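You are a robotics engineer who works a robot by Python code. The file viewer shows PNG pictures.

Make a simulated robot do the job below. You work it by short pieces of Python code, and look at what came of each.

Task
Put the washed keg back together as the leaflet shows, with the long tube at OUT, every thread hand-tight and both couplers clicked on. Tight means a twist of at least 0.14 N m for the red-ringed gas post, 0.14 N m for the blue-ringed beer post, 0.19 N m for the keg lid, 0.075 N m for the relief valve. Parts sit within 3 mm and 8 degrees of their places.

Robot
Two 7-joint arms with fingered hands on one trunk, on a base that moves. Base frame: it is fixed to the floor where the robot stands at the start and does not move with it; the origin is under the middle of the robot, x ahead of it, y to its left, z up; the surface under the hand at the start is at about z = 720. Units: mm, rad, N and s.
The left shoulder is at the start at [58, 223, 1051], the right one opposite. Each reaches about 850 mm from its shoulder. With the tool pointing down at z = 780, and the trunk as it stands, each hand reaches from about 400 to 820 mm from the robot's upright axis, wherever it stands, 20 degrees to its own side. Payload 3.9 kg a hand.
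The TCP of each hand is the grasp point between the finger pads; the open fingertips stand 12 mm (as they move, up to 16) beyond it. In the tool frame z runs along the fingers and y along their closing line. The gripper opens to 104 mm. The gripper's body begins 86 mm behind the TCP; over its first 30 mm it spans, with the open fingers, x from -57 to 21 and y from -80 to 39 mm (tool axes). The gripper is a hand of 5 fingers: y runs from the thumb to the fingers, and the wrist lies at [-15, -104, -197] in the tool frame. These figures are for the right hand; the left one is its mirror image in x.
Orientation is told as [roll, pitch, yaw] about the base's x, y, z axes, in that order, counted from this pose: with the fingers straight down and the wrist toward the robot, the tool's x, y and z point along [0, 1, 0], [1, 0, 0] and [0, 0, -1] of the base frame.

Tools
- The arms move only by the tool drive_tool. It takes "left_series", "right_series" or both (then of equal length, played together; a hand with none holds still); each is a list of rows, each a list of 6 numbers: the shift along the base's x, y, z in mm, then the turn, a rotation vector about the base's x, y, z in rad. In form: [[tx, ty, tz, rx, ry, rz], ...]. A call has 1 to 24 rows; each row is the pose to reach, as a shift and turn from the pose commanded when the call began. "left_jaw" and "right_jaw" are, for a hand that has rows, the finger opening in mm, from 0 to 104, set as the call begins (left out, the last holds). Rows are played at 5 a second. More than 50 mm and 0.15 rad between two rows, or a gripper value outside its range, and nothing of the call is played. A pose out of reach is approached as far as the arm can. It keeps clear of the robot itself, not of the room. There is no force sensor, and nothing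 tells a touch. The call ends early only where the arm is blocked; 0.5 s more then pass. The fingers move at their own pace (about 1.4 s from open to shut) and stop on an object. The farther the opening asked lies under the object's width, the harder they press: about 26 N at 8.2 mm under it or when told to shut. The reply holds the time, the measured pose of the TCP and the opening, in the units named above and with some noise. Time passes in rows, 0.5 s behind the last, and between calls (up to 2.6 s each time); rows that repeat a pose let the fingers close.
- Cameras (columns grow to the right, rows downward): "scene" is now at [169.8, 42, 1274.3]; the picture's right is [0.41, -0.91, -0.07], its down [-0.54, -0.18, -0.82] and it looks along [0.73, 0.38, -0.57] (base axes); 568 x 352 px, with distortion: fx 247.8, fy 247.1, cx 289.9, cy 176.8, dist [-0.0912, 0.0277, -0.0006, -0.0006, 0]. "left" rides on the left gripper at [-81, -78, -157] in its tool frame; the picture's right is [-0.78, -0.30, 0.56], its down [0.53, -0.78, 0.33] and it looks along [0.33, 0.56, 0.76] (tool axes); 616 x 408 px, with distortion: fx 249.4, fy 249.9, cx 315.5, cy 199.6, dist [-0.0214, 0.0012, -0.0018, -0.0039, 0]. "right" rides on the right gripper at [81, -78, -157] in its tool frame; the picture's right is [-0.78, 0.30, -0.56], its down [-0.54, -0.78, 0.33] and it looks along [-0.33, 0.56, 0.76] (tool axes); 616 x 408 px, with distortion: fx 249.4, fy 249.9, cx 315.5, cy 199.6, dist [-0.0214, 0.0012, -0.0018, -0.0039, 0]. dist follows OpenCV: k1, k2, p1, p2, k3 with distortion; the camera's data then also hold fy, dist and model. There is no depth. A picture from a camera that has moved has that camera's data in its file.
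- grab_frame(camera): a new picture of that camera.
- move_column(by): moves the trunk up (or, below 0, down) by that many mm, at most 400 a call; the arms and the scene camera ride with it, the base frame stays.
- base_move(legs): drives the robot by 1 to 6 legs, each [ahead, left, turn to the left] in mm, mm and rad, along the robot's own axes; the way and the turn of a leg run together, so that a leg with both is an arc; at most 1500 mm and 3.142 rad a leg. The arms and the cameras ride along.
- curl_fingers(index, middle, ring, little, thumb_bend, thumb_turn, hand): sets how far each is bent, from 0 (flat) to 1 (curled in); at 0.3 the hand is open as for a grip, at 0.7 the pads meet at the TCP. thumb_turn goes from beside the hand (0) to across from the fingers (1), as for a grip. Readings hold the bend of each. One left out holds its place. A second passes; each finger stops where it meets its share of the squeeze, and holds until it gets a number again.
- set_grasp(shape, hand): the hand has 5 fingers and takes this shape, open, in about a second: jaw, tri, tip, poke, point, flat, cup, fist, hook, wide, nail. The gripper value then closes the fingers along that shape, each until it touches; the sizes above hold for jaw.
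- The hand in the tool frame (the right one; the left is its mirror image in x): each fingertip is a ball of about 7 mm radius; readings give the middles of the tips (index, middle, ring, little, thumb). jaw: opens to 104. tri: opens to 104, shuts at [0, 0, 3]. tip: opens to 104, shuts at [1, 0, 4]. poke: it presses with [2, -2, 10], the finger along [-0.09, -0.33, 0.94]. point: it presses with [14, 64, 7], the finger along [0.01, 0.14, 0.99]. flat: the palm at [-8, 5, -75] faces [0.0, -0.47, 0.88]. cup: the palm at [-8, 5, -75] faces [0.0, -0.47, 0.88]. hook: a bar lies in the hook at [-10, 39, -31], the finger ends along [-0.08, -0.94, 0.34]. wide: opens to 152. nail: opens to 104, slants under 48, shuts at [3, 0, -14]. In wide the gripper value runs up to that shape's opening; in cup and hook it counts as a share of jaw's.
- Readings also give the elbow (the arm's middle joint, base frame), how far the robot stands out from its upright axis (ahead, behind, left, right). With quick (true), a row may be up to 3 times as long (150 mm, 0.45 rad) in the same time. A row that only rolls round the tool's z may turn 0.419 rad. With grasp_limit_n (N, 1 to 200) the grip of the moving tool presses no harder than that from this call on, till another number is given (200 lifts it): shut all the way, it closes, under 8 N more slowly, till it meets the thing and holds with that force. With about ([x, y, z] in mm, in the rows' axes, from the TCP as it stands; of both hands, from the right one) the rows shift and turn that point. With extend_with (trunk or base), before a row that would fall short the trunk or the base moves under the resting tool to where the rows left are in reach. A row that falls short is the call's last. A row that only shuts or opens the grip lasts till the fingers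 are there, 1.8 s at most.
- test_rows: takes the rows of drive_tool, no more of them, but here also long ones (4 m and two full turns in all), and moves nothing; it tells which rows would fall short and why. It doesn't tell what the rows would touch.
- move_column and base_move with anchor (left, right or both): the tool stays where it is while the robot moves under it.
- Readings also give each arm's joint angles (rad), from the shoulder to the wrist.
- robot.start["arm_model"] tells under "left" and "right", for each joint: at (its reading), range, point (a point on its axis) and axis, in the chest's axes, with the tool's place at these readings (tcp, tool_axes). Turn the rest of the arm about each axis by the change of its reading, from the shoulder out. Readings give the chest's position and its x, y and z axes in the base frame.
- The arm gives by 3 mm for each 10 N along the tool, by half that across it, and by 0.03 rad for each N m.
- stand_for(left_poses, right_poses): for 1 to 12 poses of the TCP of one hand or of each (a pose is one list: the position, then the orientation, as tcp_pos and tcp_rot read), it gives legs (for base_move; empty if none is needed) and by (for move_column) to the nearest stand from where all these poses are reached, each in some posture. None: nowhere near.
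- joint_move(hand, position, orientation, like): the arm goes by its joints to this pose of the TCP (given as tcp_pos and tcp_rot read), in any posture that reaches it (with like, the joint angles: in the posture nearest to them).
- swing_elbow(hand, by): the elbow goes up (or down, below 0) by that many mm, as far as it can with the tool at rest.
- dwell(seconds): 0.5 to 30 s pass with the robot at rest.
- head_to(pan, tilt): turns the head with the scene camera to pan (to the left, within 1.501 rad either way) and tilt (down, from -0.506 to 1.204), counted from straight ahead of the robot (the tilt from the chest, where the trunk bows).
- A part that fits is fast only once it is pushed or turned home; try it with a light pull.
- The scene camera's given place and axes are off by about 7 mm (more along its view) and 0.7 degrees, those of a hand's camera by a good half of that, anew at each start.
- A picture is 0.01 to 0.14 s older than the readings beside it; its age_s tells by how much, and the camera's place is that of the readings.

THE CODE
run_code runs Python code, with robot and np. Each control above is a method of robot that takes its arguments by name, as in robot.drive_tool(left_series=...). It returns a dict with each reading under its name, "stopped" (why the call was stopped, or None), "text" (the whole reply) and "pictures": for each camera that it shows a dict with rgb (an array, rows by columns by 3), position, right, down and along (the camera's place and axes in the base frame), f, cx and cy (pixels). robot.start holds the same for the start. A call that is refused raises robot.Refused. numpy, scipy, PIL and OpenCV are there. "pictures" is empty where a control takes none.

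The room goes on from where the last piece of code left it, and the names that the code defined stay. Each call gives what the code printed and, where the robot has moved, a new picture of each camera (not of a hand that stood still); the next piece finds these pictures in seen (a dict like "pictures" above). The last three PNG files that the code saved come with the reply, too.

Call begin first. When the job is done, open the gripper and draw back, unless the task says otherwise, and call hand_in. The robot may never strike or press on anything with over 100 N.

Request:
begin()

```text
The code runs in /workdir/runs/start0.
time_s: 0.0
left_tcp_pos: [555.5, 294.2, 998.8]
left_tcp_rot: [0.001, 0.001, 0.0]
left_finger_gap: 103.4
left_shape: jaw
left_bend: [0.3, 0.3, 0.3, 0.3, 0.3, 0.97]
left_fingertips: [[-5.9, 58.1, 2.9], [10.6, 59.5, 4.2], [28.0, 59.8, -0.5], [43.1, 57.2, -19.2], [-0.2, -59.0, 2.1]]
left_joint angles: [1.365, 0.77, -0.503, 1.791, 0.944, -1.878, 0.539]
left_elbow: [290.6, 444.3, 978.5]
right_tcp_pos: [509.4, -159.8, 999.6]
right_tcp_rot: [0.0, 0.003, 0.002]
right_finger_gap: 103.6
right_shape: jaw
right_bend: [0.3, 0.3, 0.3, 0.3, 0.3, 0.97]
right_fingertips: [[6.2, 58.1, 3.2], [-10.9, 59.4, 3.6], [-28.6, 59.0, -0.2], [-42.8, 57.2, -19.1], [0.2, -59.1, 2.0]]
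right_joint angles: [1.592, 0.658, -0.871, 1.984, -2.091, 1.913, -2.128]
right_elbow: [327.4, -411.6, 1026.0]
trunk travel left (down, up): [-175.0, 216.0]
robot x, y, heading: [1.4, -1.8, 0.007]
stands out: [631.0, 423.0, 525.0, 488.0]
chest position: [20.7, 0.8, 1057.2]
chest axes: [[0.9857, -0.0001, -0.1688], [0.0, 1.0, -0.0005], [0.1688, 0.0005, 0.9857]]
head pan, tilt: [0.431, 0.452]
at 0 s; pictures: scene, right, left
```

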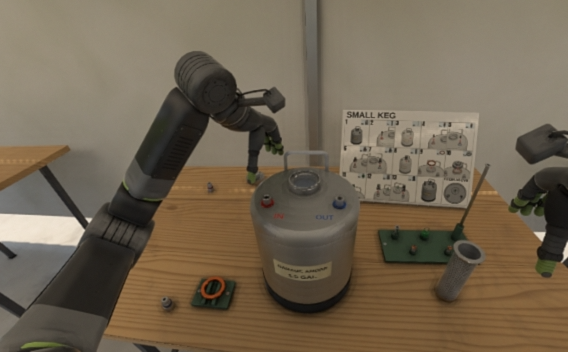

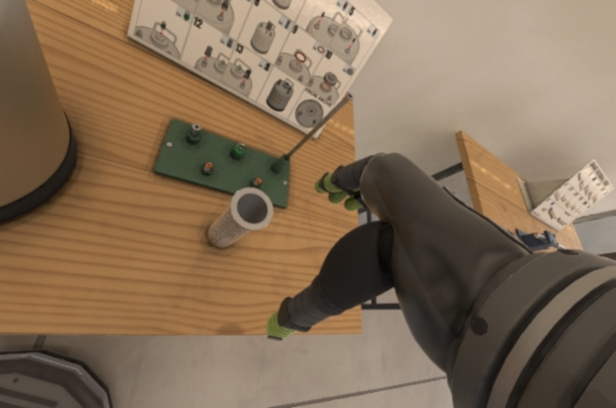

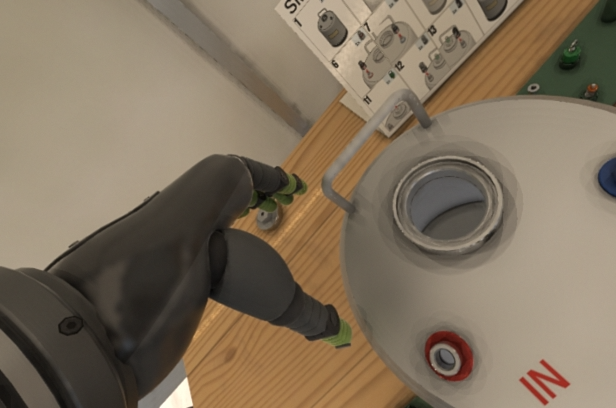

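```python
import numpy as np, cv2, json
from PIL import Image
s=robot.start
print(s.keys())
for k,v in s.items():
    if k not in('pictures','text'): print(k,v)
for c,p in s['pictures'].items():
    print(c,{k:(v if k!='rgb' else v.shape) for k,v in p.items()})
def up(rgb,name,box=None,sc=3):
    if box is not None:
        x0,y0,x1,y1=box; rgb=rgb[y0:y1,x0:x1]
    im=cv2.resize(np.ascontiguousarray(rgb),None,fx=sc,fy=sc,interpolation=cv2.INTER_CUBIC)
    Image.fromarray(im).save(name)
up(s['pictures']['scene']['rgb'],'a.png',sc=3)
up(s['pictures']['scene']['rgb'],'b.png',(330,100,490,215),sc=8)
```

```text
dict_keys(['stopped', 'text', 'time_s', 'left_tcp_pos', 'left_tcp_rot', 'left_finger_gap', 'left_shape', 'left_bend', 'left_fingertips', 'left_joint angles', 'left_elbow', 'right_tcp_pos', 'right_tcp_rot', 'right_finger_gap', 'right_shape', 'right_bend', 'right_fingertips', 'right_joint angles', 'right_elbow', 'trunk travel left (down, up)', 'robot x, y, heading', 'stands out', 'chest position', 'chest axes', 'head pan, tilt', 'pictures', 'arm_model'])
stopped None
time_s 0.0
left_tcp_pos [555.5, 294.2, 998.8]
left_tcp_rot [0.001, 0.001, 0.0]
left_finger_gap 103.4
left_shape jaw
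left_bend [0.3, 0.3, 0.3, 0.3, 0.3, 0.97]
left_fingertips [[-5.9, 58.1, 2.9], [10.6, 59.5, 4.2], [28.0, 59.8, -0.5], [43.1, 57.2, -19.2], [-0.2, -59.0, 2.1]]
left_joint angles [1.365, 0.77, -0.503, 1.791, 0.944, -1.878, 0.539]
left_elbow [290.6, 444.3, 978.5]
right_tcp_pos [509.4, -159.8, 999.6]
right_tcp_rot [0.0, 0.003, 0.002]
right_finger_gap 103.6
right_shape jaw
right_bend [0.3, 0.3, 0.3, 0.3, 0.3, 0.97]
right_fingertips [[6.2, 58.1, 3.2], [-10.9, 59.4, 3.6], [-28.6, 59.0, -0.2], [-42.8, 57.2, -19.1], [0.2, -59.1, 2.0]]
right_joint angles [1.592, 0.658, -0.871, 1.984, -2.091, 1.913, -2.128]
right_elbow [327.4, -411.6, 1026.0]
trunk travel left (down, up) [-175.0, 216.0]
robot x, y, heading [1.4, -1.8, 0.007]
stands out [631.0, 423.0, 525.0, 488.0]
chest position [20.7, 0.8, 1057.2]
chest axes [[0.9857, -0.0001, -0.1688], [0.0, 1.0, -0.0005], [0.1688, 0.0005, 0.9857]]
head pan, tilt [0.431, 0.452]
arm_model {'left': {'at': [1.36485, 0.77004, -0.50231, 1.79036, 0.94352, -1.87763, 0.53896], 'range': [[-1.15192, 2.96706], [-0.40143, 2.56563], [-2.56563, 2.56563], [0.03491, 2.51327], [-2.86234, 2.86234], [-2.00713, 2.00713], [-3.00197, 3.00197]], 'point': [[37.5, 153.0, 0.4], [37.5, 222.6, 0.4], [106.6, 291.0, -13.8], [277.9, 443.7, -31.2], [326.8, 408.5, 47.1], [396.7, 307.9, 212.2], [436.8, 307.9, 174.5]], 'axis': [[0.0001, -1.0, -0.0005], [0.2023, -0.0004, 0.9793], [-0.703, -0.6963, 0.1449], [0.5002, -0.6289, -0.5952], [-0.3403, 0.4893, -0.803], [-0.3511, -0.8583, -0.3742], [-0.7288, -0.0004, 0.6847]], 'slides': [False, False, False, False, False, False, False], 'tcp': [533.2, 292.9, 35.6], 'tool_axes': [[-0.0003, 1.0, 0.0002], [0.9854, 0.0003, 0.17], [0.17, 0.0003, -0.9854]]}, 'right': {'at': [1.59226, 0.65747, -0.87162, 1.98409, -2.09108, 1.91253, -2.12686], 'range':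 [[-1.15192, 2.96706], [-0.40143, 2.56563], [-2.56563, 2.56563], [0.03491, 2.51327], [-2.86234, 2.86234], [-2.00713, 2.00713], [-3.00197, 3.00197]], 'point': [[37.5, -154.0, 0.3], [37.5, -223.5, 0.2], [115.3, -283.6, 2.0], [305.8, -411.6, 19.4], [333.3, -340.5, 82.3], [353.1, -176.0, 204.1], [393.2, -176.0, 166.4]], 'axis': [[0.0001, -1.0, -0.0005], [0.0237, 0.0005, -0.9997], [0.7914, -0.6111, 0.0185], [-0.4113, -0.5098, 0.7556], [0.0965, 0.8, 0.5922], [-0.582, 0.528, -0.6184], [0.7284, 0.0005, -0.6851]], 'slides': [False, False, False, False, False, False, False], 'tcp': [489.5, -160.9, 27.4], 'tool_axes': [[-0.0003, 1.0, 0.0005], [0.9855, 0.0002, 0.1694], [0.1694, 0.0005, -0.9855]]}}
scene {'position': array([ 169.8,   42. , 1274.3]), 'right': array([ 0.4113, -0.9088, -0.07  ]), 'down': array([-0.5432, -0.1827, -0.8195]), 'along': array([ 0.732 ,  0.3751, -0.5688]), 'f': 247.8, 'cx': 289.9, 'cy': 176.8, 'fy': 247.1, 'dist': array([-0.0912,  0.0277, -0.0006, -0.0006,  0.    ]), 'model': 'radial', 'age_s': 0.078, 'rgb': (352, 568, 3)}
right {'position': array([ 432.8,  -79. , 1156.7]), 'right': array([ 0.2968, -0.7765,  0.5558]), 'down': array([-0.7779, -0.5342, -0.3309]), 'along': array([ 0.5539, -0.3342, -0.7626]), 'f': 249.4, 'cx': 315.5, 'cy': 199.6, 'fy': 249.9, 'dist': array([-0.0214,  0.0012, -0.0018, -0.0039,  0.    ]), 'model': 'radial', 'age_s': 0.092, 'rgb': (408, 616, 3)}
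left {'position': array([ 477.7,  212.1, 1156.8]), 'right': array([-0.2965, -0.7776, -0.5545]), 'down': array([-0.7778,  0.5335, -0.3322]), 'along': array([ 0.5541,  0.3328, -0.763 ]), 'f': 249.4, 'cx': 315.5, 'cy': 199.6, 'fy': 249.9, 'dist': array([-0.0214,  0.0012, -0.0018, -0.0039,  0.    ]), 'model': 'radial', 'age_s': 0.068, 'rgb': (408, 616, 3)}
at 0 s; pictures: a.png, b.png
```

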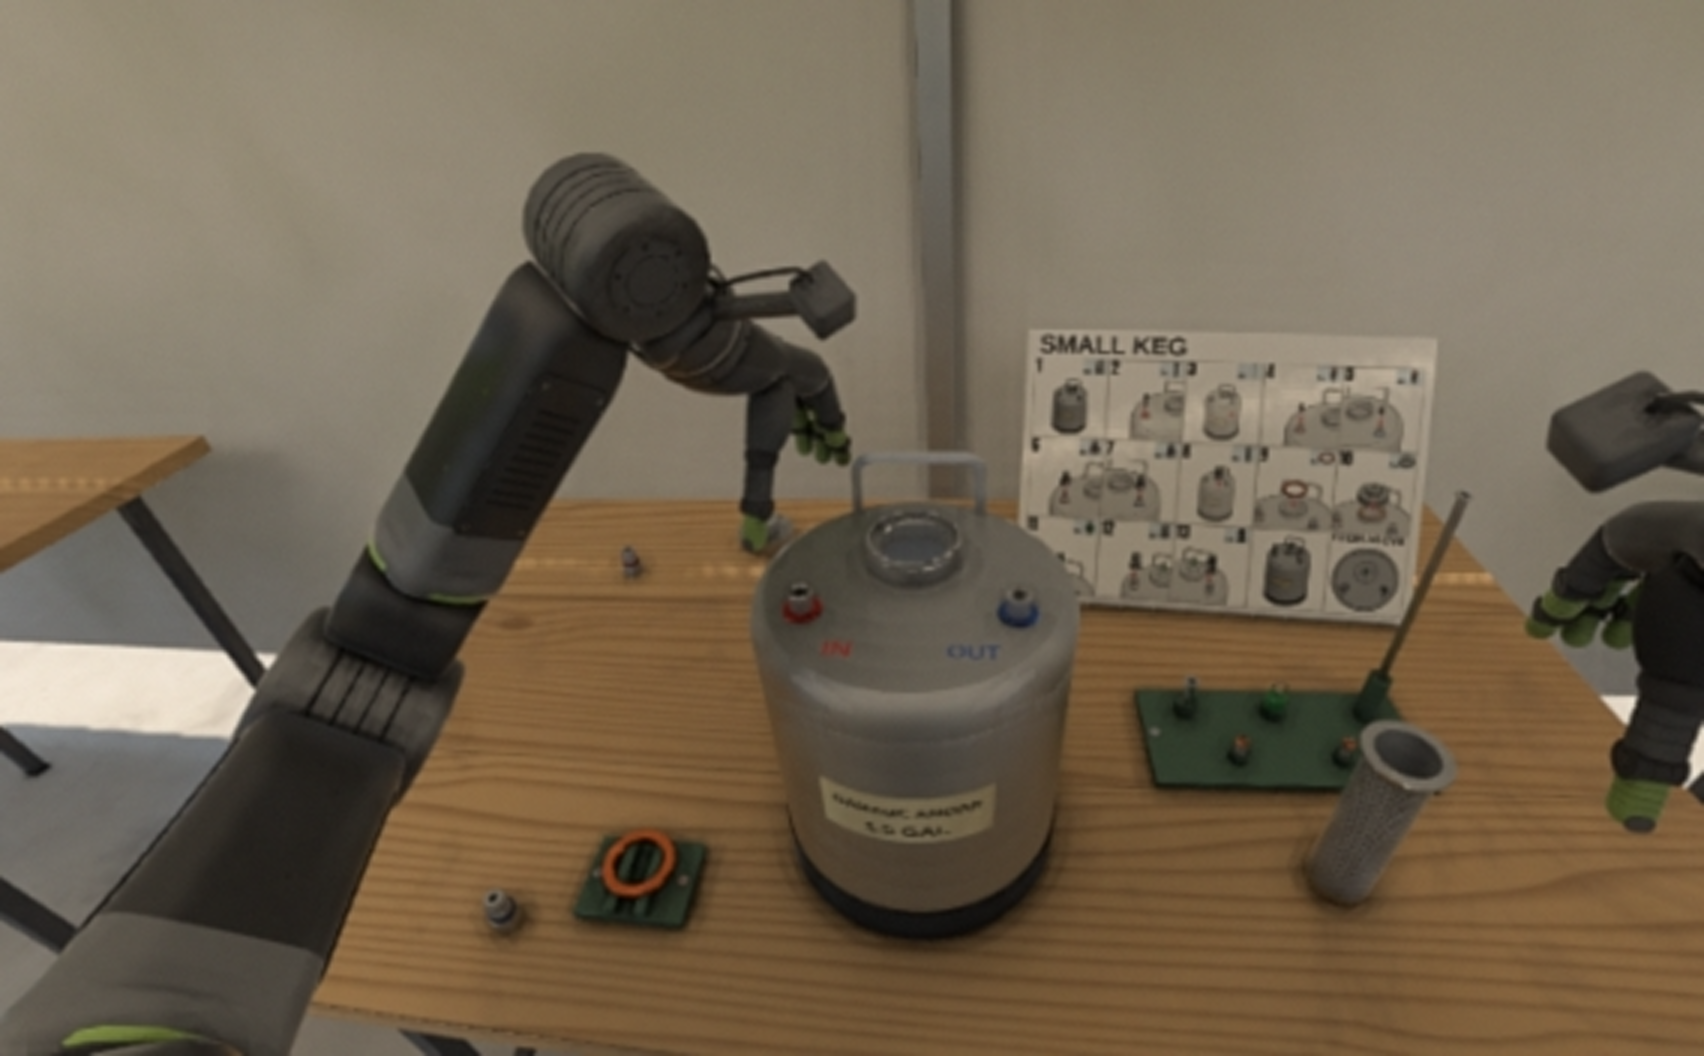

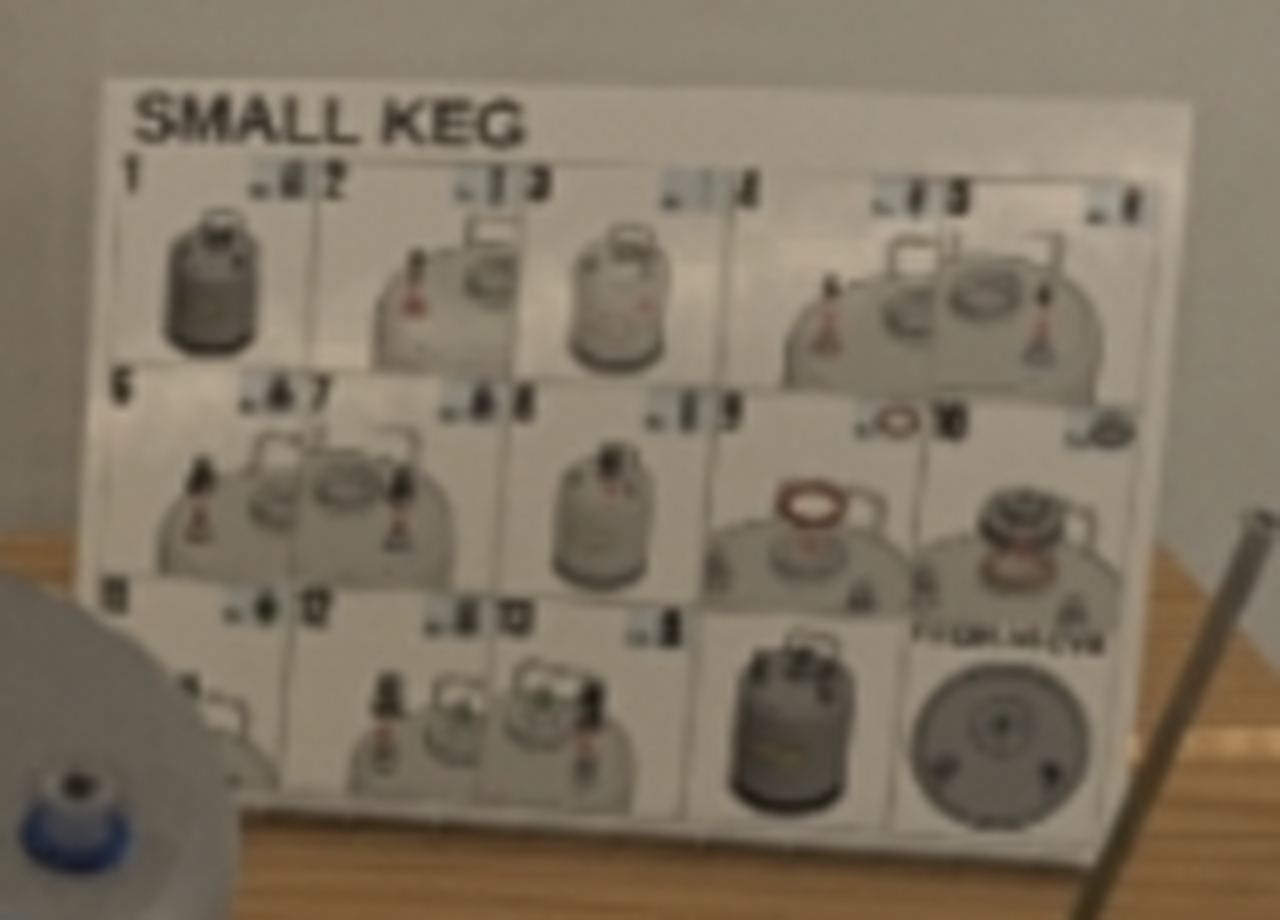

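```python
from scipy.spatial.transform import Rotation as Rot
import pickle, time
np.set_printoptions(precision=2,suppress=True,linewidth=160)
R0=np.array([[0,1,0],[1,0,0],[0,0,-1.]]).T
def Rof(rpy): return Rot.from_euler('xyz',rpy).as_matrix()@R0
def rpy_of(R): return Rot.from_matrix(R@R0.T).as_euler('xyz')
def Kof(p): return np.array([[p['f'],0,p['cx']],[0,p.get('fy',p['f']),p['cy']],[0,0,1.]])
def Cof(p):
    M=np.array([p['right'],p['down'],p['along']],float)
    u,_,vt=np.linalg.svd(M); return u@vt
def ray(p,uv):
    n=cv2.undistortPointsIter(np.array([[uv]],float),Kof(p),np.array(p['dist'],float),None,None,(cv2.TERM_CRITERIA_COUNT|cv2.TERM_CRITERIA_EPS,50,1e-9))[0,0]
    d=Cof(p).T@np.array([n[0],n[1],1.]); return np.array(p['position'],float),d/np.linalg.norm(d)
def onz(p,uv,z):
    o,d=ray(p,uv); return o+d*(z-o[2])/d[2]
def proj(p,X):
    X=np.atleast_2d(np.array(X,float)); Xc=(X-np.array(p['position']))@Cof(p).T
    uv,_=cv2.projectPoints(Xc,np.zeros(3),np.zeros(3),Kof(p),np.array(p['dist'],float))
    uv=uv[:,0]; return uv[0] if len(uv)==1 else uv
def tri(obs):
    A=np.zeros((3,3));b=np.zeros(3);rs=[]
    for p,uv in obs:
        o,d=ray(p,uv);M=np.eye(3)-np.outer(d,d);A+=M;b+=M@o;rs.append((o,M))
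    X=np.linalg.solve(A,b); return X,np.array([np.linalg.norm(M@(X-o)) for o,M in rs])
P={}
for c,p in s['pictures'].items(): P['s_'+c]=p
p=P['s_scene']
for n,uv,z in [('keg base front',(308,311),720),('filter base',(447,295),720),('ring stand',(213,297),720),('post?',(167,305),720),('far post',(210,190),720),('leaflet BR',(468,207),720),('leaflet BL',(358,202),720),('rackFL',(385,262),720)]:
    print(n,onz(p,uv,z))
print('IN',tri([(p,(266.5,197)),(P['s_left'],(445,358))]))
print('mouth',tri([(p,(304.5,179)),(P['s_left'],(448,204))]))
print('filter top',tri([(p,(468,251)),(P['s_right'],(252,208))]))
print('tube top',tri([(p,(487.5,165)),(P['s_right'],(350,96))]))
r=robot.head_to(pan=0.9,tilt=0.6); print(r['text']); 
P['h1']=r['pictures']['scene']; up(P['h1']['rgb'],'a.png',sc=2.5)
r=robot.head_to(pan=-0.2,tilt=0.6)
P['h2']=r['pictures']['scene']; up(P['h2']['rgb'],'b.png',sc=2.5)
```

```text
keg base front [416.78 151.98 720.  ]
filter base [ 564.43 -133.12  720.  ]
ring stand [359.97 374.28 720.  ]
post? [297.21 465.55 720.  ]
far post [703.97 662.68 720.  ]
leaflet BR [ 911.18 -211.65  720.  ]
leaflet BL [821.01 128.06 720.  ]
rackFL [608.82  12.53 720.  ]
IN (array([463.92, 245.76, 988.74]), array([1.28, 1.28]))
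mouth (array([537.82, 199.54, 989.56]), array([0.84, 0.84]))
filter top (array([ 577.27, -129.89,  862.98]), array([1.38, 1.38]))
tube top (array([ 737.69, -152.81,  973.88]), array([1.11, 1.11]))
time_s: 1.3
left_tcp_pos: [555.7, 294.2, 998.5]
left_tcp_rot: [0.0, 0.001, 0.0]
left_finger_gap: 103.4
left_shape: jaw
left_bend: [0.3, 0.3, 0.3, 0.3, 0.3, 0.97]
left_fingertips: [[-5.9, 58.1, 2.9], [10.6, 59.5, 4.2], [28.0, 59.8, -0.5], [43.1, 57.2, -19.2], [-0.2, -59.0, 2.1]]
left_joint angles: [1.365, 0.77, -0.503, 1.789, 0.944, -1.878, 0.539]
left_elbow: [290.6, 444.3, 978.5]
right_tcp_pos: [509.5, -159.7, 999.5]
right_tcp_rot: [-0.002, 0.005, 0.002]
right_finger_gap: 103.6
right_shape: jaw
right_bend: [0.3, 0.3, 0.3, 0.3, 0.3, 0.97]
right_fingertips: [[6.2, 58.1, 3.2], [-10.9, 59.4, 3.6], [-28.6, 59.0, -0.2], [-42.8, 57.2, -19.1], [0.2, -59.1, 2.0]]
right_joint angles: [1.593, 0.656, -0.873, 1.983, -2.091, 1.913, -2.128]
right_elbow: [325.2, -411.6, 1022.9]
trunk travel left (down, up): [-175.0, 216.0]
robot x, y, heading: [1.4, -1.8, 0.007]
stands out: [631.0, 423.0, 525.0, 487.0]
chest position: [20.7, 0.8, 1057.2]
chest axes: [[0.9857, -0.0001, -0.1688], [0.0, 1.0, -0.0005], [0.1688, 0.0005, 0.9857]]
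head pan, tilt: [0.899, 0.6]
Traceback (most recent call last):
  File "code2", line 36, in <module>
    P['h1']=r['pictures']['scene']; up(P['h1']['rgb'],'a.png',sc=2.5)
            ~~~~~~~~~~~~~^^^^^^^^^
KeyError: 'scene'
at 1 s; pictures: scene
```

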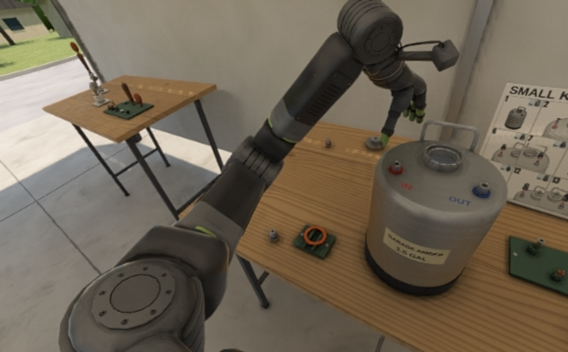

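```python
def grab(c,name=None):
    r=robot.grab_frame(camera=c); p=r['pictures'][c]
    if name: P[name]=p
    return p
P['h1']=seen['scene']
r=robot.grab_frame(camera='scene'); print(r.keys()); print(r['text'])
up(P['h1']['rgb'],'a.png',(230,100,430,280),sc=6)
r=robot.head_to(pan=-0.35,tilt=0.6)
p=grab('scene','h2'); up(p['rgb'],'b.png',sc=2.5)
```

```text
dict_keys(['stopped', 'text', 'taken', 'pictures'])
taken
at 3 s; pictures: scene, a.png, b.png
```

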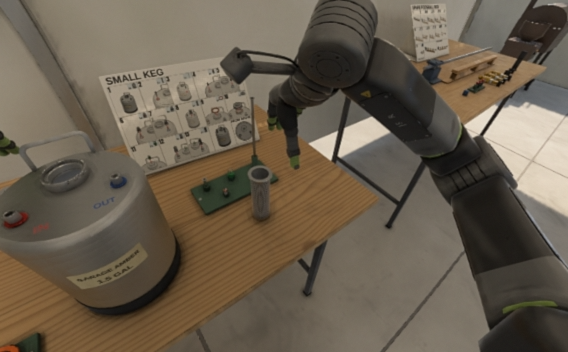

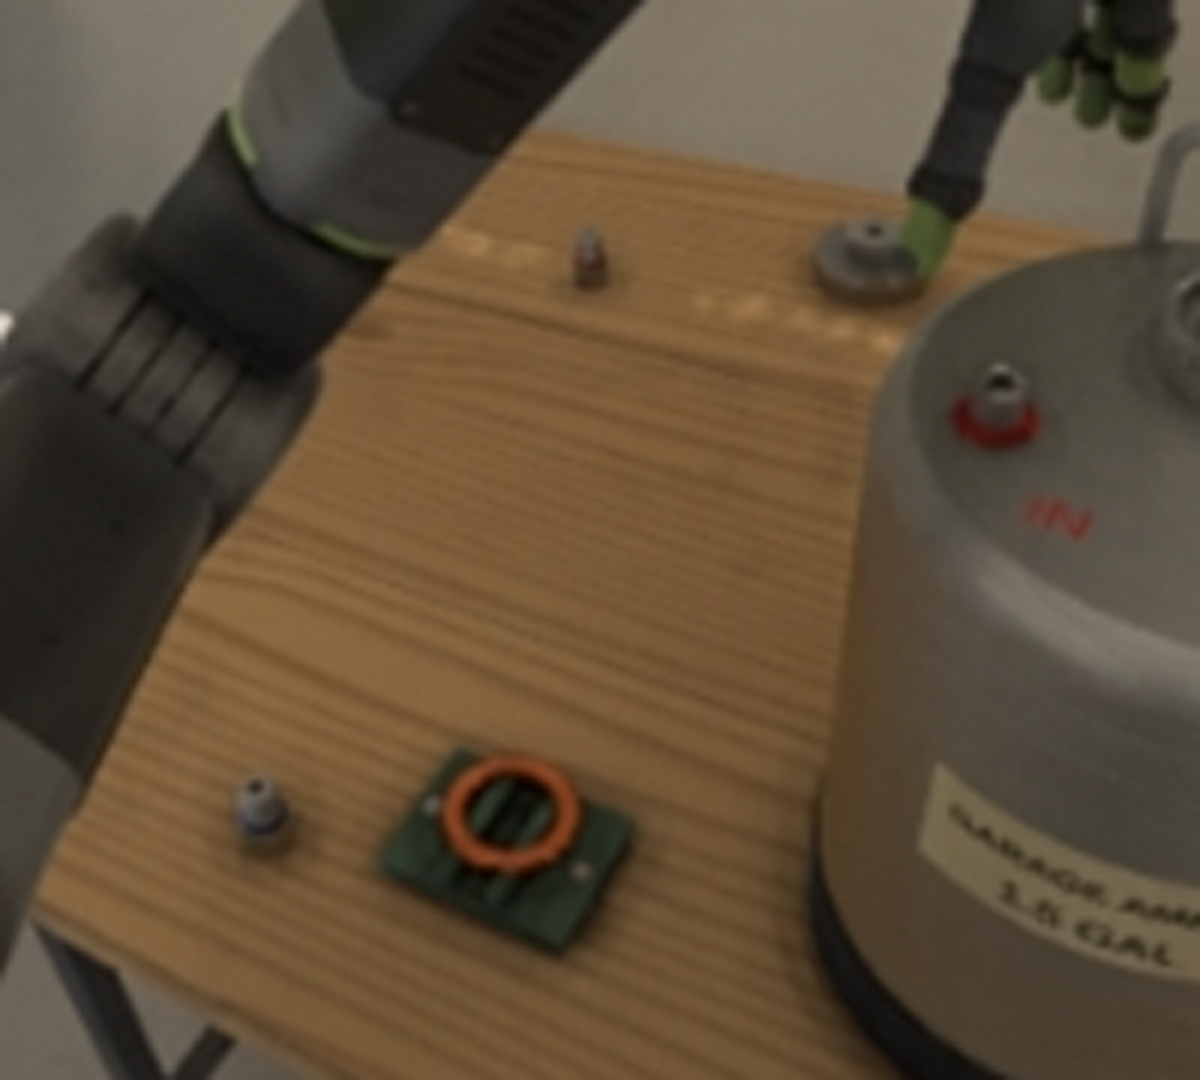

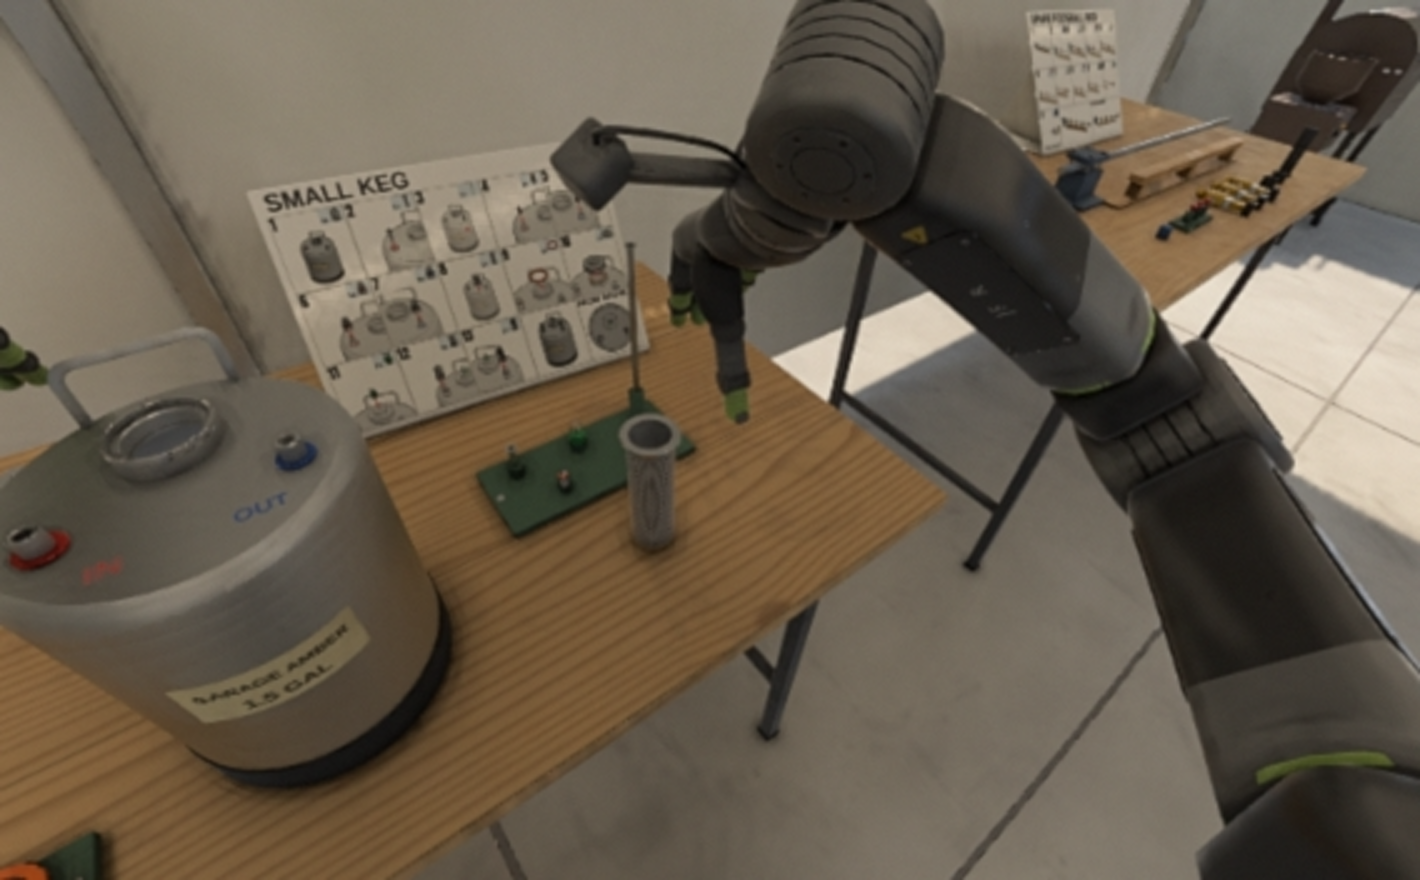

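```python
last=dict(r); 
cmd={h:[np.array(s[h+'_tcp_pos'],float),Rof([0,0,0])] for h in('left','right')}
def meas(h): return np.array(last[h+'_tcp_pos'],float),Rof(last[h+'_tcp_rot'])
def sync(h): cmd[h]=list(meas(h))
def upd(r):
    global last
    last=dict(last); last.update({k:v for k,v in r.items() if k!='pictures'}); last['pictures']=r.get('pictures',{})
    return r
def st(h):
    p,R=meas(h); e=p-cmd[h][0]; er=Rot.from_matrix(R@cmd[h][1].T).as_rotvec()
    print(f"t={last['time_s']} {h} pos",p,'rpy',np.round(last[h+'_tcp_rot'],3).tolist(),'gap',last[h+'_finger_gap'],'err',e,np.round(er,3).tolist(),'q',np.round(last[h+'_joint angles'],2).tolist(),'STOP:'+str(last['stopped']) if last['stopped'] else '')
def interp(p0,R0_,p1,R1,step,rstep):
    rv=Rot.from_matrix(R1@R0_.T).as_rotvec()
    n=max(1,int(np.ceil(np.linalg.norm(p1-p0)/step-1e-9)),int(np.ceil(np.linalg.norm(rv)/rstep-1e-9)))
    return [(p0+(p1-p0)*k/n,Rot.from_rotvec(rv*k/n).as_matrix()@R0_) for k in range(1,n+1)]
def rows_of(h,poses):
    p0,Rr=cmd[h]
    return [list(map(float,np.r_[p-p0,Rot.from_matrix(R@Rr.T).as_rotvec()])) for p,R in poses]
def play(h,poses,jaw=None,quiet=False,**kw):
    i=0
    while i<len(poses):
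        ch=poses[i:i+24]; i+=24
        a={h+'_series':rows_of(h,ch)}
        if jaw is not None: a[h+'_jaw']=float(jaw)
        r=upd(robot.drive_tool(**a,**kw)); jaw=None
        cmd[h]=[np.array(ch[-1][0],float),ch[-1][1]]
        if r['stopped']:
            st(h); print(r['text'][:400]); sync(h); return False
    if not quiet: st(h)
    return True
def go(h,pos=None,R=None,jaw=None,step=35,rstep=0.12,hold=0,**kw):
    p0,Rr=cmd[h]
    pos=p0 if pos is None else np.array(pos,float)
    R=Rr if R is None else (Rof(R) if np.size(R)==3 else R)
    ps=interp(p0,Rr,pos,R,step,rstep); ps+= [ps[-1]]*hold
    return play(h,ps,jaw,**kw)
def rel(h,d,**kw): return go(h,cmd[h][0]+np.array(d,float),**kw)
def test(h,poses):
    poses=[(np.array(p,float),Rof(R) if np.size(R)==3 else R) for p,R in poses]
    r=robot.test_rows(**{h+'_series':rows_of(h,poses)}); print(r['text']); return r
def campose(h,pos,R):
    m=np.array([1,1,1.]) if h=='right' else np.array([-1,1,1.])
    if h=='right': rt,dn,al=[-0.78,0.30,-0.56],[-0.54,-0.78,0.33],[-0.33,0.56,0.76]
    else: rt,dn,al=[-0.78,-0.30,0.56],[0.53,-0.78,0.33],[0.33,0.56,0.76]
    R=Rof(R) if np.size(R)==3 else R
    return dict(position=np.array(pos)+R@(np.array([81,-78,-157])*m),right=R@rt,down=R@dn,along=R@al,f=249.4,fy=249.9,cx=315.5,cy=199.6,dist=np.array([-0.0214,0.0012,-0.0018,-0.0039,0]))
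print(tri([(P['s_scene'],(343,110)),(P['h2'],(99.5,76.5))]), tri([(P['s_scene'],(468,207)),(P['h2'],(259,140))]))
print('handle',tri([(P['s_scene'],(286,153)),(P['s_left'],(327,186))]),tri([(P['s_scene'],(327,153)),(P['s_left'],(406,94))]))
go('left',[556,310,1120])
go('right',[560,-110,1090],[0,-0.45,0.25])
```

```text
(array([972.41, 229.82, 979.13]), array([2.88, 2.88])) (array([ 907.02, -210.23,  723.56]), array([0.37, 0.37]))
handle (array([ 588.59,  262.11, 1010.84]), array([0.88, 0.88])) (array([ 619.26,  178.89, 1007.61]), array([1.09, 1.09]))
t=5.1 left pos [ 554.5  308.8 1122. ] rpy [0.0, 0.001, 0.0] gap 103.4 err [-1.5 -1.2  2. ] [0.0, 0.001, 0.0] q [1.88, 0.83, -0.87, 1.52, 1.21, -1.86, 0.53] 
t=6.5 right pos [ 562.9 -110.3 1090.4] rpy [-0.002, -0.448, 0.253] gap 103.7 err [ 2.9 -0.3  0.4] [-0.002, 0.001, 0.002] q [1.69, 0.65, -0.89, 1.99, -2.27, 1.53, -2.29]
at 7 s; pictures: scene, right, left
```

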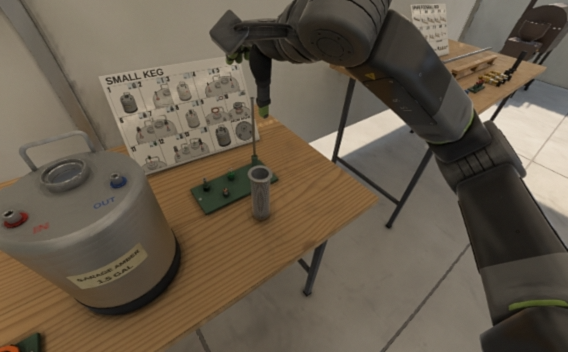

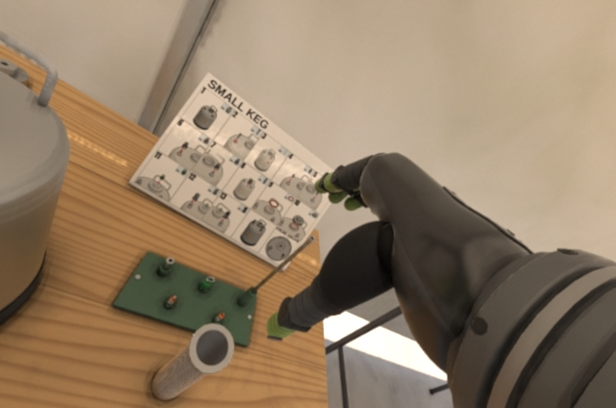

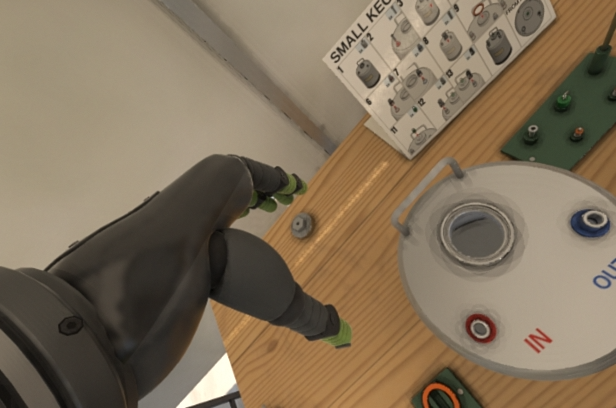

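```python
P['r1']=seen['right'];P['l1']=seen['left']
TL=tri([(P['s_scene'],(343,110)),(P['r1'],(208,72)),(P['l1'],(323,58))]);print(TL)
BL=tri([(P['r1'],(128,183)),(P['l1'],(411,158)),(P['s_right'],(127,35))]);print(BL)
BR=tri([(P['s_scene'],(468,207)),(P['r1'],(286,270)),(P['s_right'],(318,139))]);print(BR)
print('lid',tri([(P['l1'],(302,222)),(P['h1'],(375.5,138.5))]))
r=test('right',[([700,-60,1080],[0,-0.45,0.3]),([780,-40,1040],[0,-0.45,0.3])])
```

```text
(array([962.58, 230.55, 982.68]), array([3.46, 3.16, 4.29]))
(array([814.02, 196.11, 724.15]), array([2.5 , 4.17, 1.95]))
(array([ 938.55, -220.99,  699.4 ]), array([0.12, 2.29, 2.31]))
lid (array([826.69, 526.98, 744.57]), array([1.46, 1.46]))
every row is in reach
right fingertips at the last pose, as now bent (base frame): [[829.0, -19.0, 1063.0], [835.0, -35.0, 1063.0], [839.0, -52.0, 1067.0], [833.0, -69.0, 1083.0], [730.0, -56.0, 1013.0]]
at 7 s; pictures: scene
```

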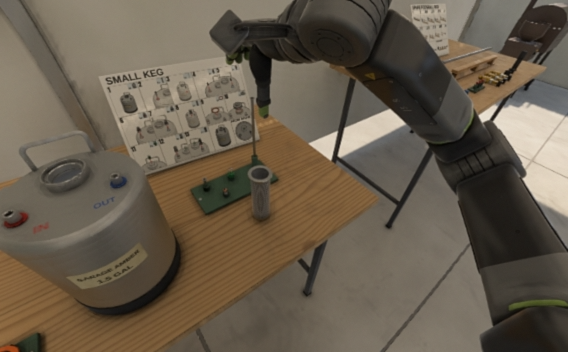

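```python
r=test('right',[([700,-40,1080],[0,-0.35,0.3]),([830,-30,1020],[0,-0.3,0.3])])
go('right',[700,-40,1080],[0,-0.35,0.3])
go('right',[830,-30,1020],[0,-0.3,0.3])
p=grab('right','r2')
up(p['rgb'],'a.png',(0,0,420,330),sc=4)
```

```text
right hand would fall short: row 2 (row 2: joint 7 at its end (1 is at the shoulder); short by 31.0 mm and 0.017 rad; no clear posture reaches the last pose from here; it does with the base 100.0 mm ahead and 0.0 to the left; it does with the tool turned by [0.157, -0.506, 0.0] rad about the base axes; with extend_with the robot looks for a place from which the rows are in reach)
right fingertips at the last pose, as now bent (base frame): [[882.0, -8.0, 1035.0], [888.0, -24.0, 1035.0], [892.0, -41.0, 1038.0], [889.0, -57.0, 1056.0], [776.0, -47.0, 1002.0]]
t=8.8 right pos [ 698.6  -39.1 1079.2] rpy [0.001, -0.346, 0.301] gap 103.7 err [-1.4  0.9 -0.8] [-0.0, 0.004, 0.001] q [1.76, 0.29, -1.0, 1.27, -2.28, 1.28, -2.58] 
t=11.1 right pos [ 803.3  -32.1 1033.3] rpy [-0.003, -0.304, 0.303] gap 103.7 err [-26.7  -2.1  13.3] [-0.002, -0.005, 0.002] q [1.92, -0.02, -1.33, 0.4, -1.85, 0.89, -2.99]
at 11 s; pictures: scene, right, a.png
```

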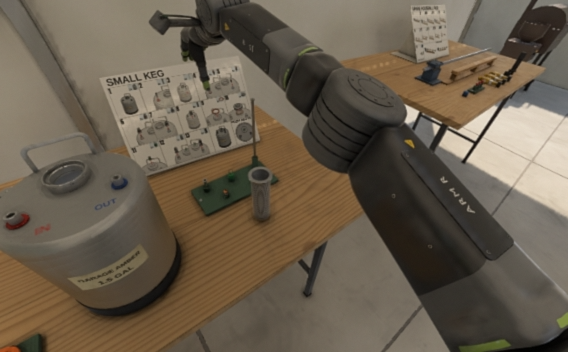

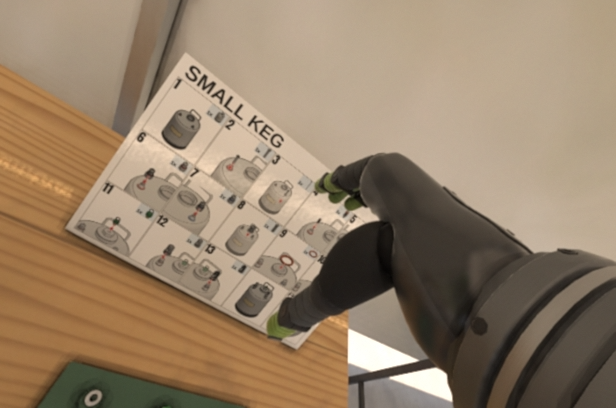

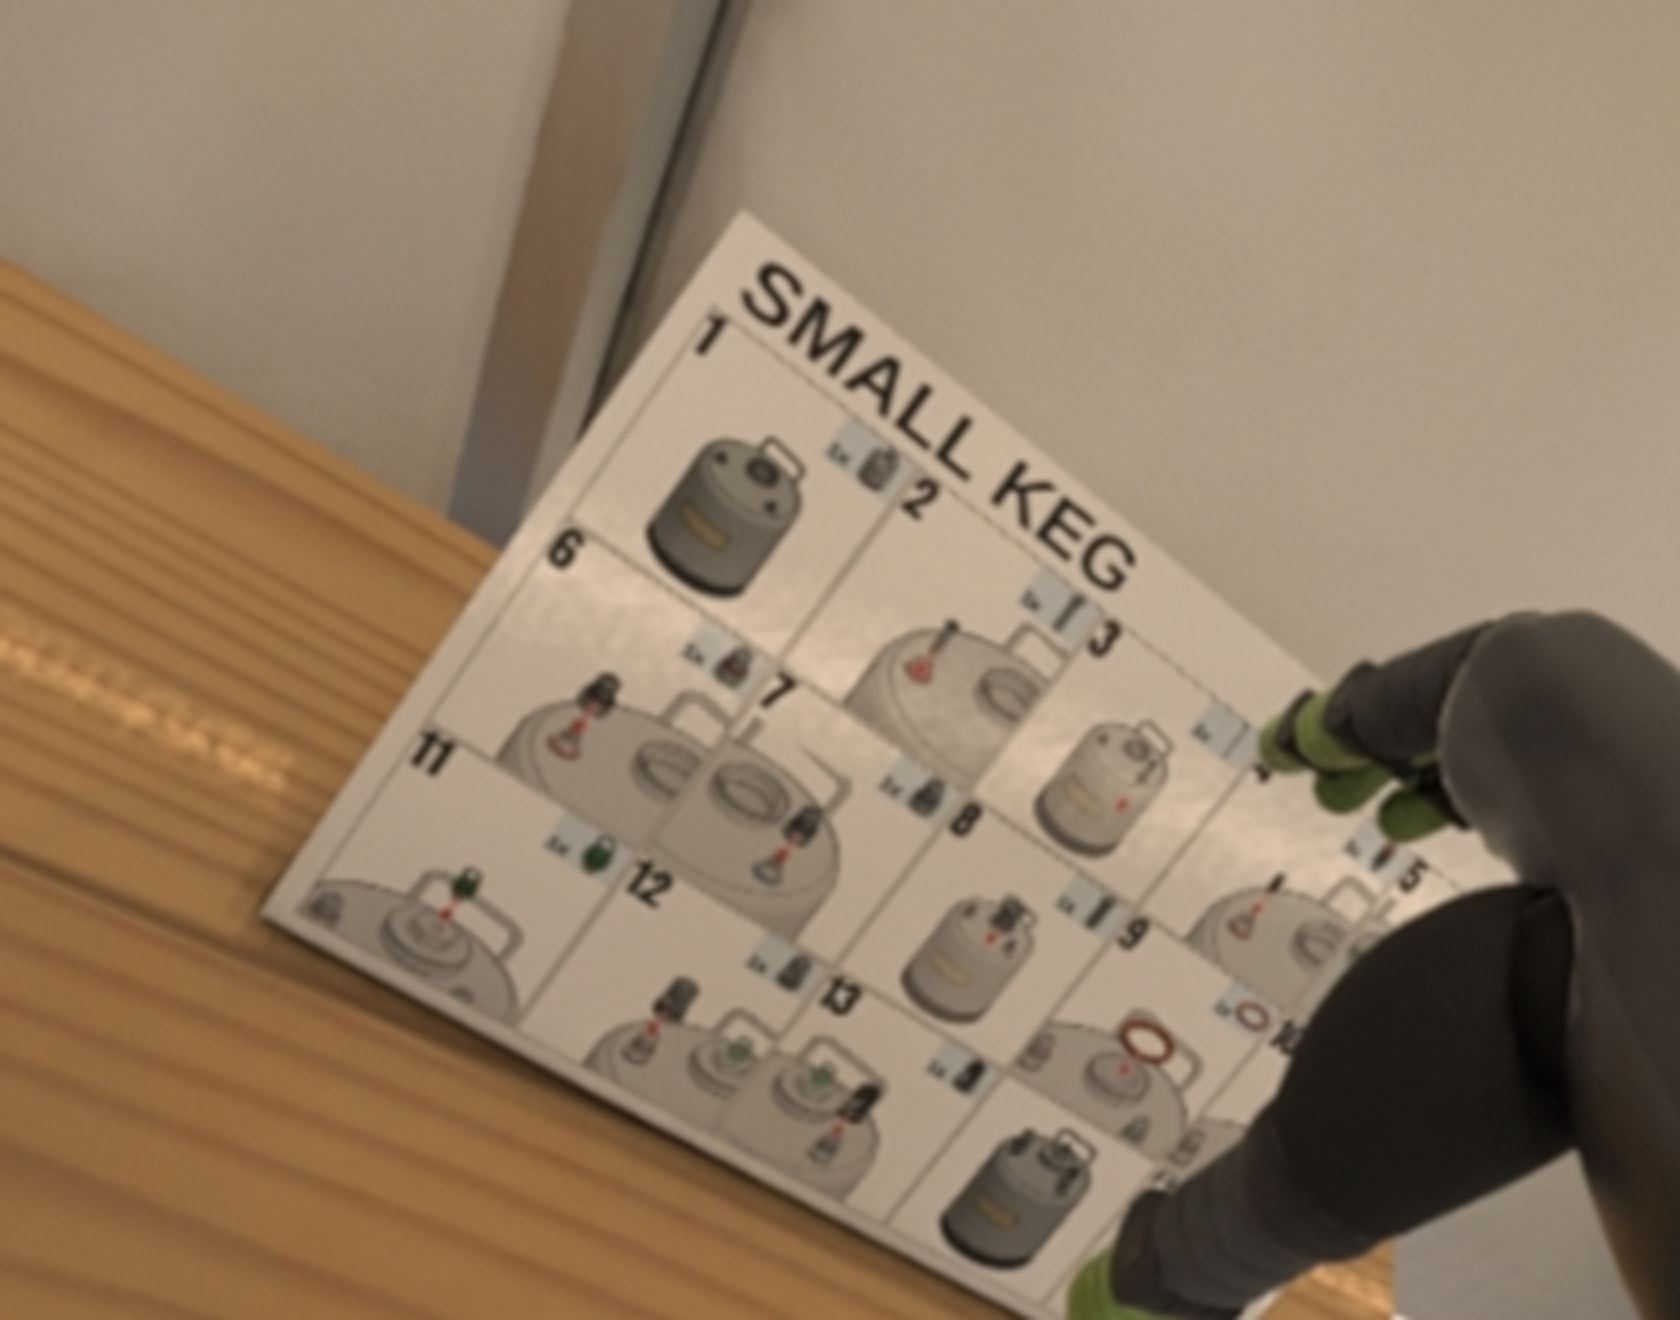

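```python
print(last['text'])
sync('right')
go('right',[770,-110,1060],[0,-0.25,0.1])
print(last['text'][:300])
p=grab('right','r3')
def rect(p,O,U,V,w,h,res=0.25):
    us,vs=np.meshgrid(np.arange(0,w,res),np.arange(0,h,res))
    X=O+us.reshape(-1,1)*U+vs.reshape(-1,1)*V
    Xc=(X-np.array(p['position']))@Cof(p).T
    x=Xc[:,0]/Xc[:,2];y=Xc[:,1]/Xc[:,2];k1,k2,p1,p2,k3=p['dist'];r2=x*x+y*y
    f=1+k1*r2+k2*r2*r2
    xd=x*f+2*p1*x*y+p2*(r2+2*x*x);yd=y*f+p1*(r2+2*y*y)+2*p2*x*y
    mx=(xd*p['f']+p['cx']).reshape(us.shape).astype(np.float32);my=(yd*p['fy']+p['cy']).reshape(us.shape).astype(np.float32)
    return cv2.remap(p['rgb'],mx,my,cv2.INTER_CUBIC)
BLp=np.array([812,196,722.]);BRp=np.array([912,-212,722.]);TLp=np.array([958,230,983.])
U=(BRp-BLp)/np.linalg.norm(BRp-BLp);V=BLp-TLp;V-=U*(U@V);V/=np.linalg.norm(V)
Image.fromarray(rect(p,TLp-10*U-10*V,U,V,450,320,0.28)).save('a.png')
Image.fromarray(rect(P['r2'],TLp-10*U-10*V,U,V,450,320,0.28)).save('b.png')
```

```text
time_s: 11.1
left_tcp_pos: [554.0, 309.1, 1122.4]
left_tcp_rot: [0.0, 0.001, 0.0]
left_finger_gap: 103.4
left_shape: jaw
left_bend: [0.3, 0.3, 0.3, 0.3, 0.3, 0.97]
left_fingertips: [[-5.9, 58.1, 2.9], [10.6, 59.5, 4.2], [28.0, 59.8, -0.5], [43.1, 57.2, -19.2], [-0.2, -59.0, 2.1]]
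left_joint angles: [1.897, 0.831, -0.885, 1.525, 1.223, -1.855, 0.532]
left_elbow: [284.9, 458.0, 1102.4]
right_tcp_pos: [803.3, -32.1, 1033.3]
right_tcp_rot: [-0.003, -0.304, 0.303]
right_finger_gap: 103.7
right_shape: jaw
right_bend: [0.3, 0.3, 0.3, 0.3, 0.3, 0.97]
right_fingertips: [[6.2, 58.1, 3.2], [-10.9, 59.4, 3.6], [-28.6, 59.0, -0.2], [-42.8, 57.2, -19.1], [0.2, -59.1, 2.0]]
right_joint angles: [1.918, -0.021, -1.328, 0.4, -1.848, 0.887, -2.991]
right_elbow: [377.4, -197.0, 1119.2]
right hand out of reach, approached as far as the arm can: row 5 (row 5: joint 7 at its end (1 is at the shoulder); short by 27.0 mm and 0.017 rad)
right joints allow a turn about the tool's z of: [0.524, 0.0]
trunk travel left (down, up): [-175.0, 216.0]
robot x, y, heading: [1.4, -1.8, 0.007]
stands out: [875.0, 422.0, 535.0, 278.0]
chest position: [21.7, 1.8, 1057.9]
chest axes: [[0.9861, -0.0002, -0.1664], [0.0, 1.0, -0.0013], [0.1664, 0.0013, 0.9861]]
head pan, tilt: [-0.351, 0.6]
t=12.9 right pos [ 770.2 -110.2 1058.3] rpy [0.003, -0.254, 0.095] gap 103.7 err [ 0.2 -0.2 -1.7] [0.003, -0.004, -0.004] q [1.98, 0.25, -1.43, 0.83, -1.97, 1.08, -2.6] 
time_s: 12.9
left_tcp_pos: [554.7, 309.3, 1121.8]
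left_tcp_rot: [0.0, 0.001, 0.0]
left_finger_gap: 103.4
left_shape: jaw
left_bend: [0.3, 0.3, 0.3, 0.3, 0.3, 0.97]
left_fingertips: [[-5.9, 58.1, 2.9], [10.6, 59.5, 4.2], [28.0, 59.8, -0.5], [43.1, 57.2, -19.2], [-0.2, -59.0, 2.1]]
left_joint angles:
at 13 s; pictures: scene, right, a.png, b.png
```

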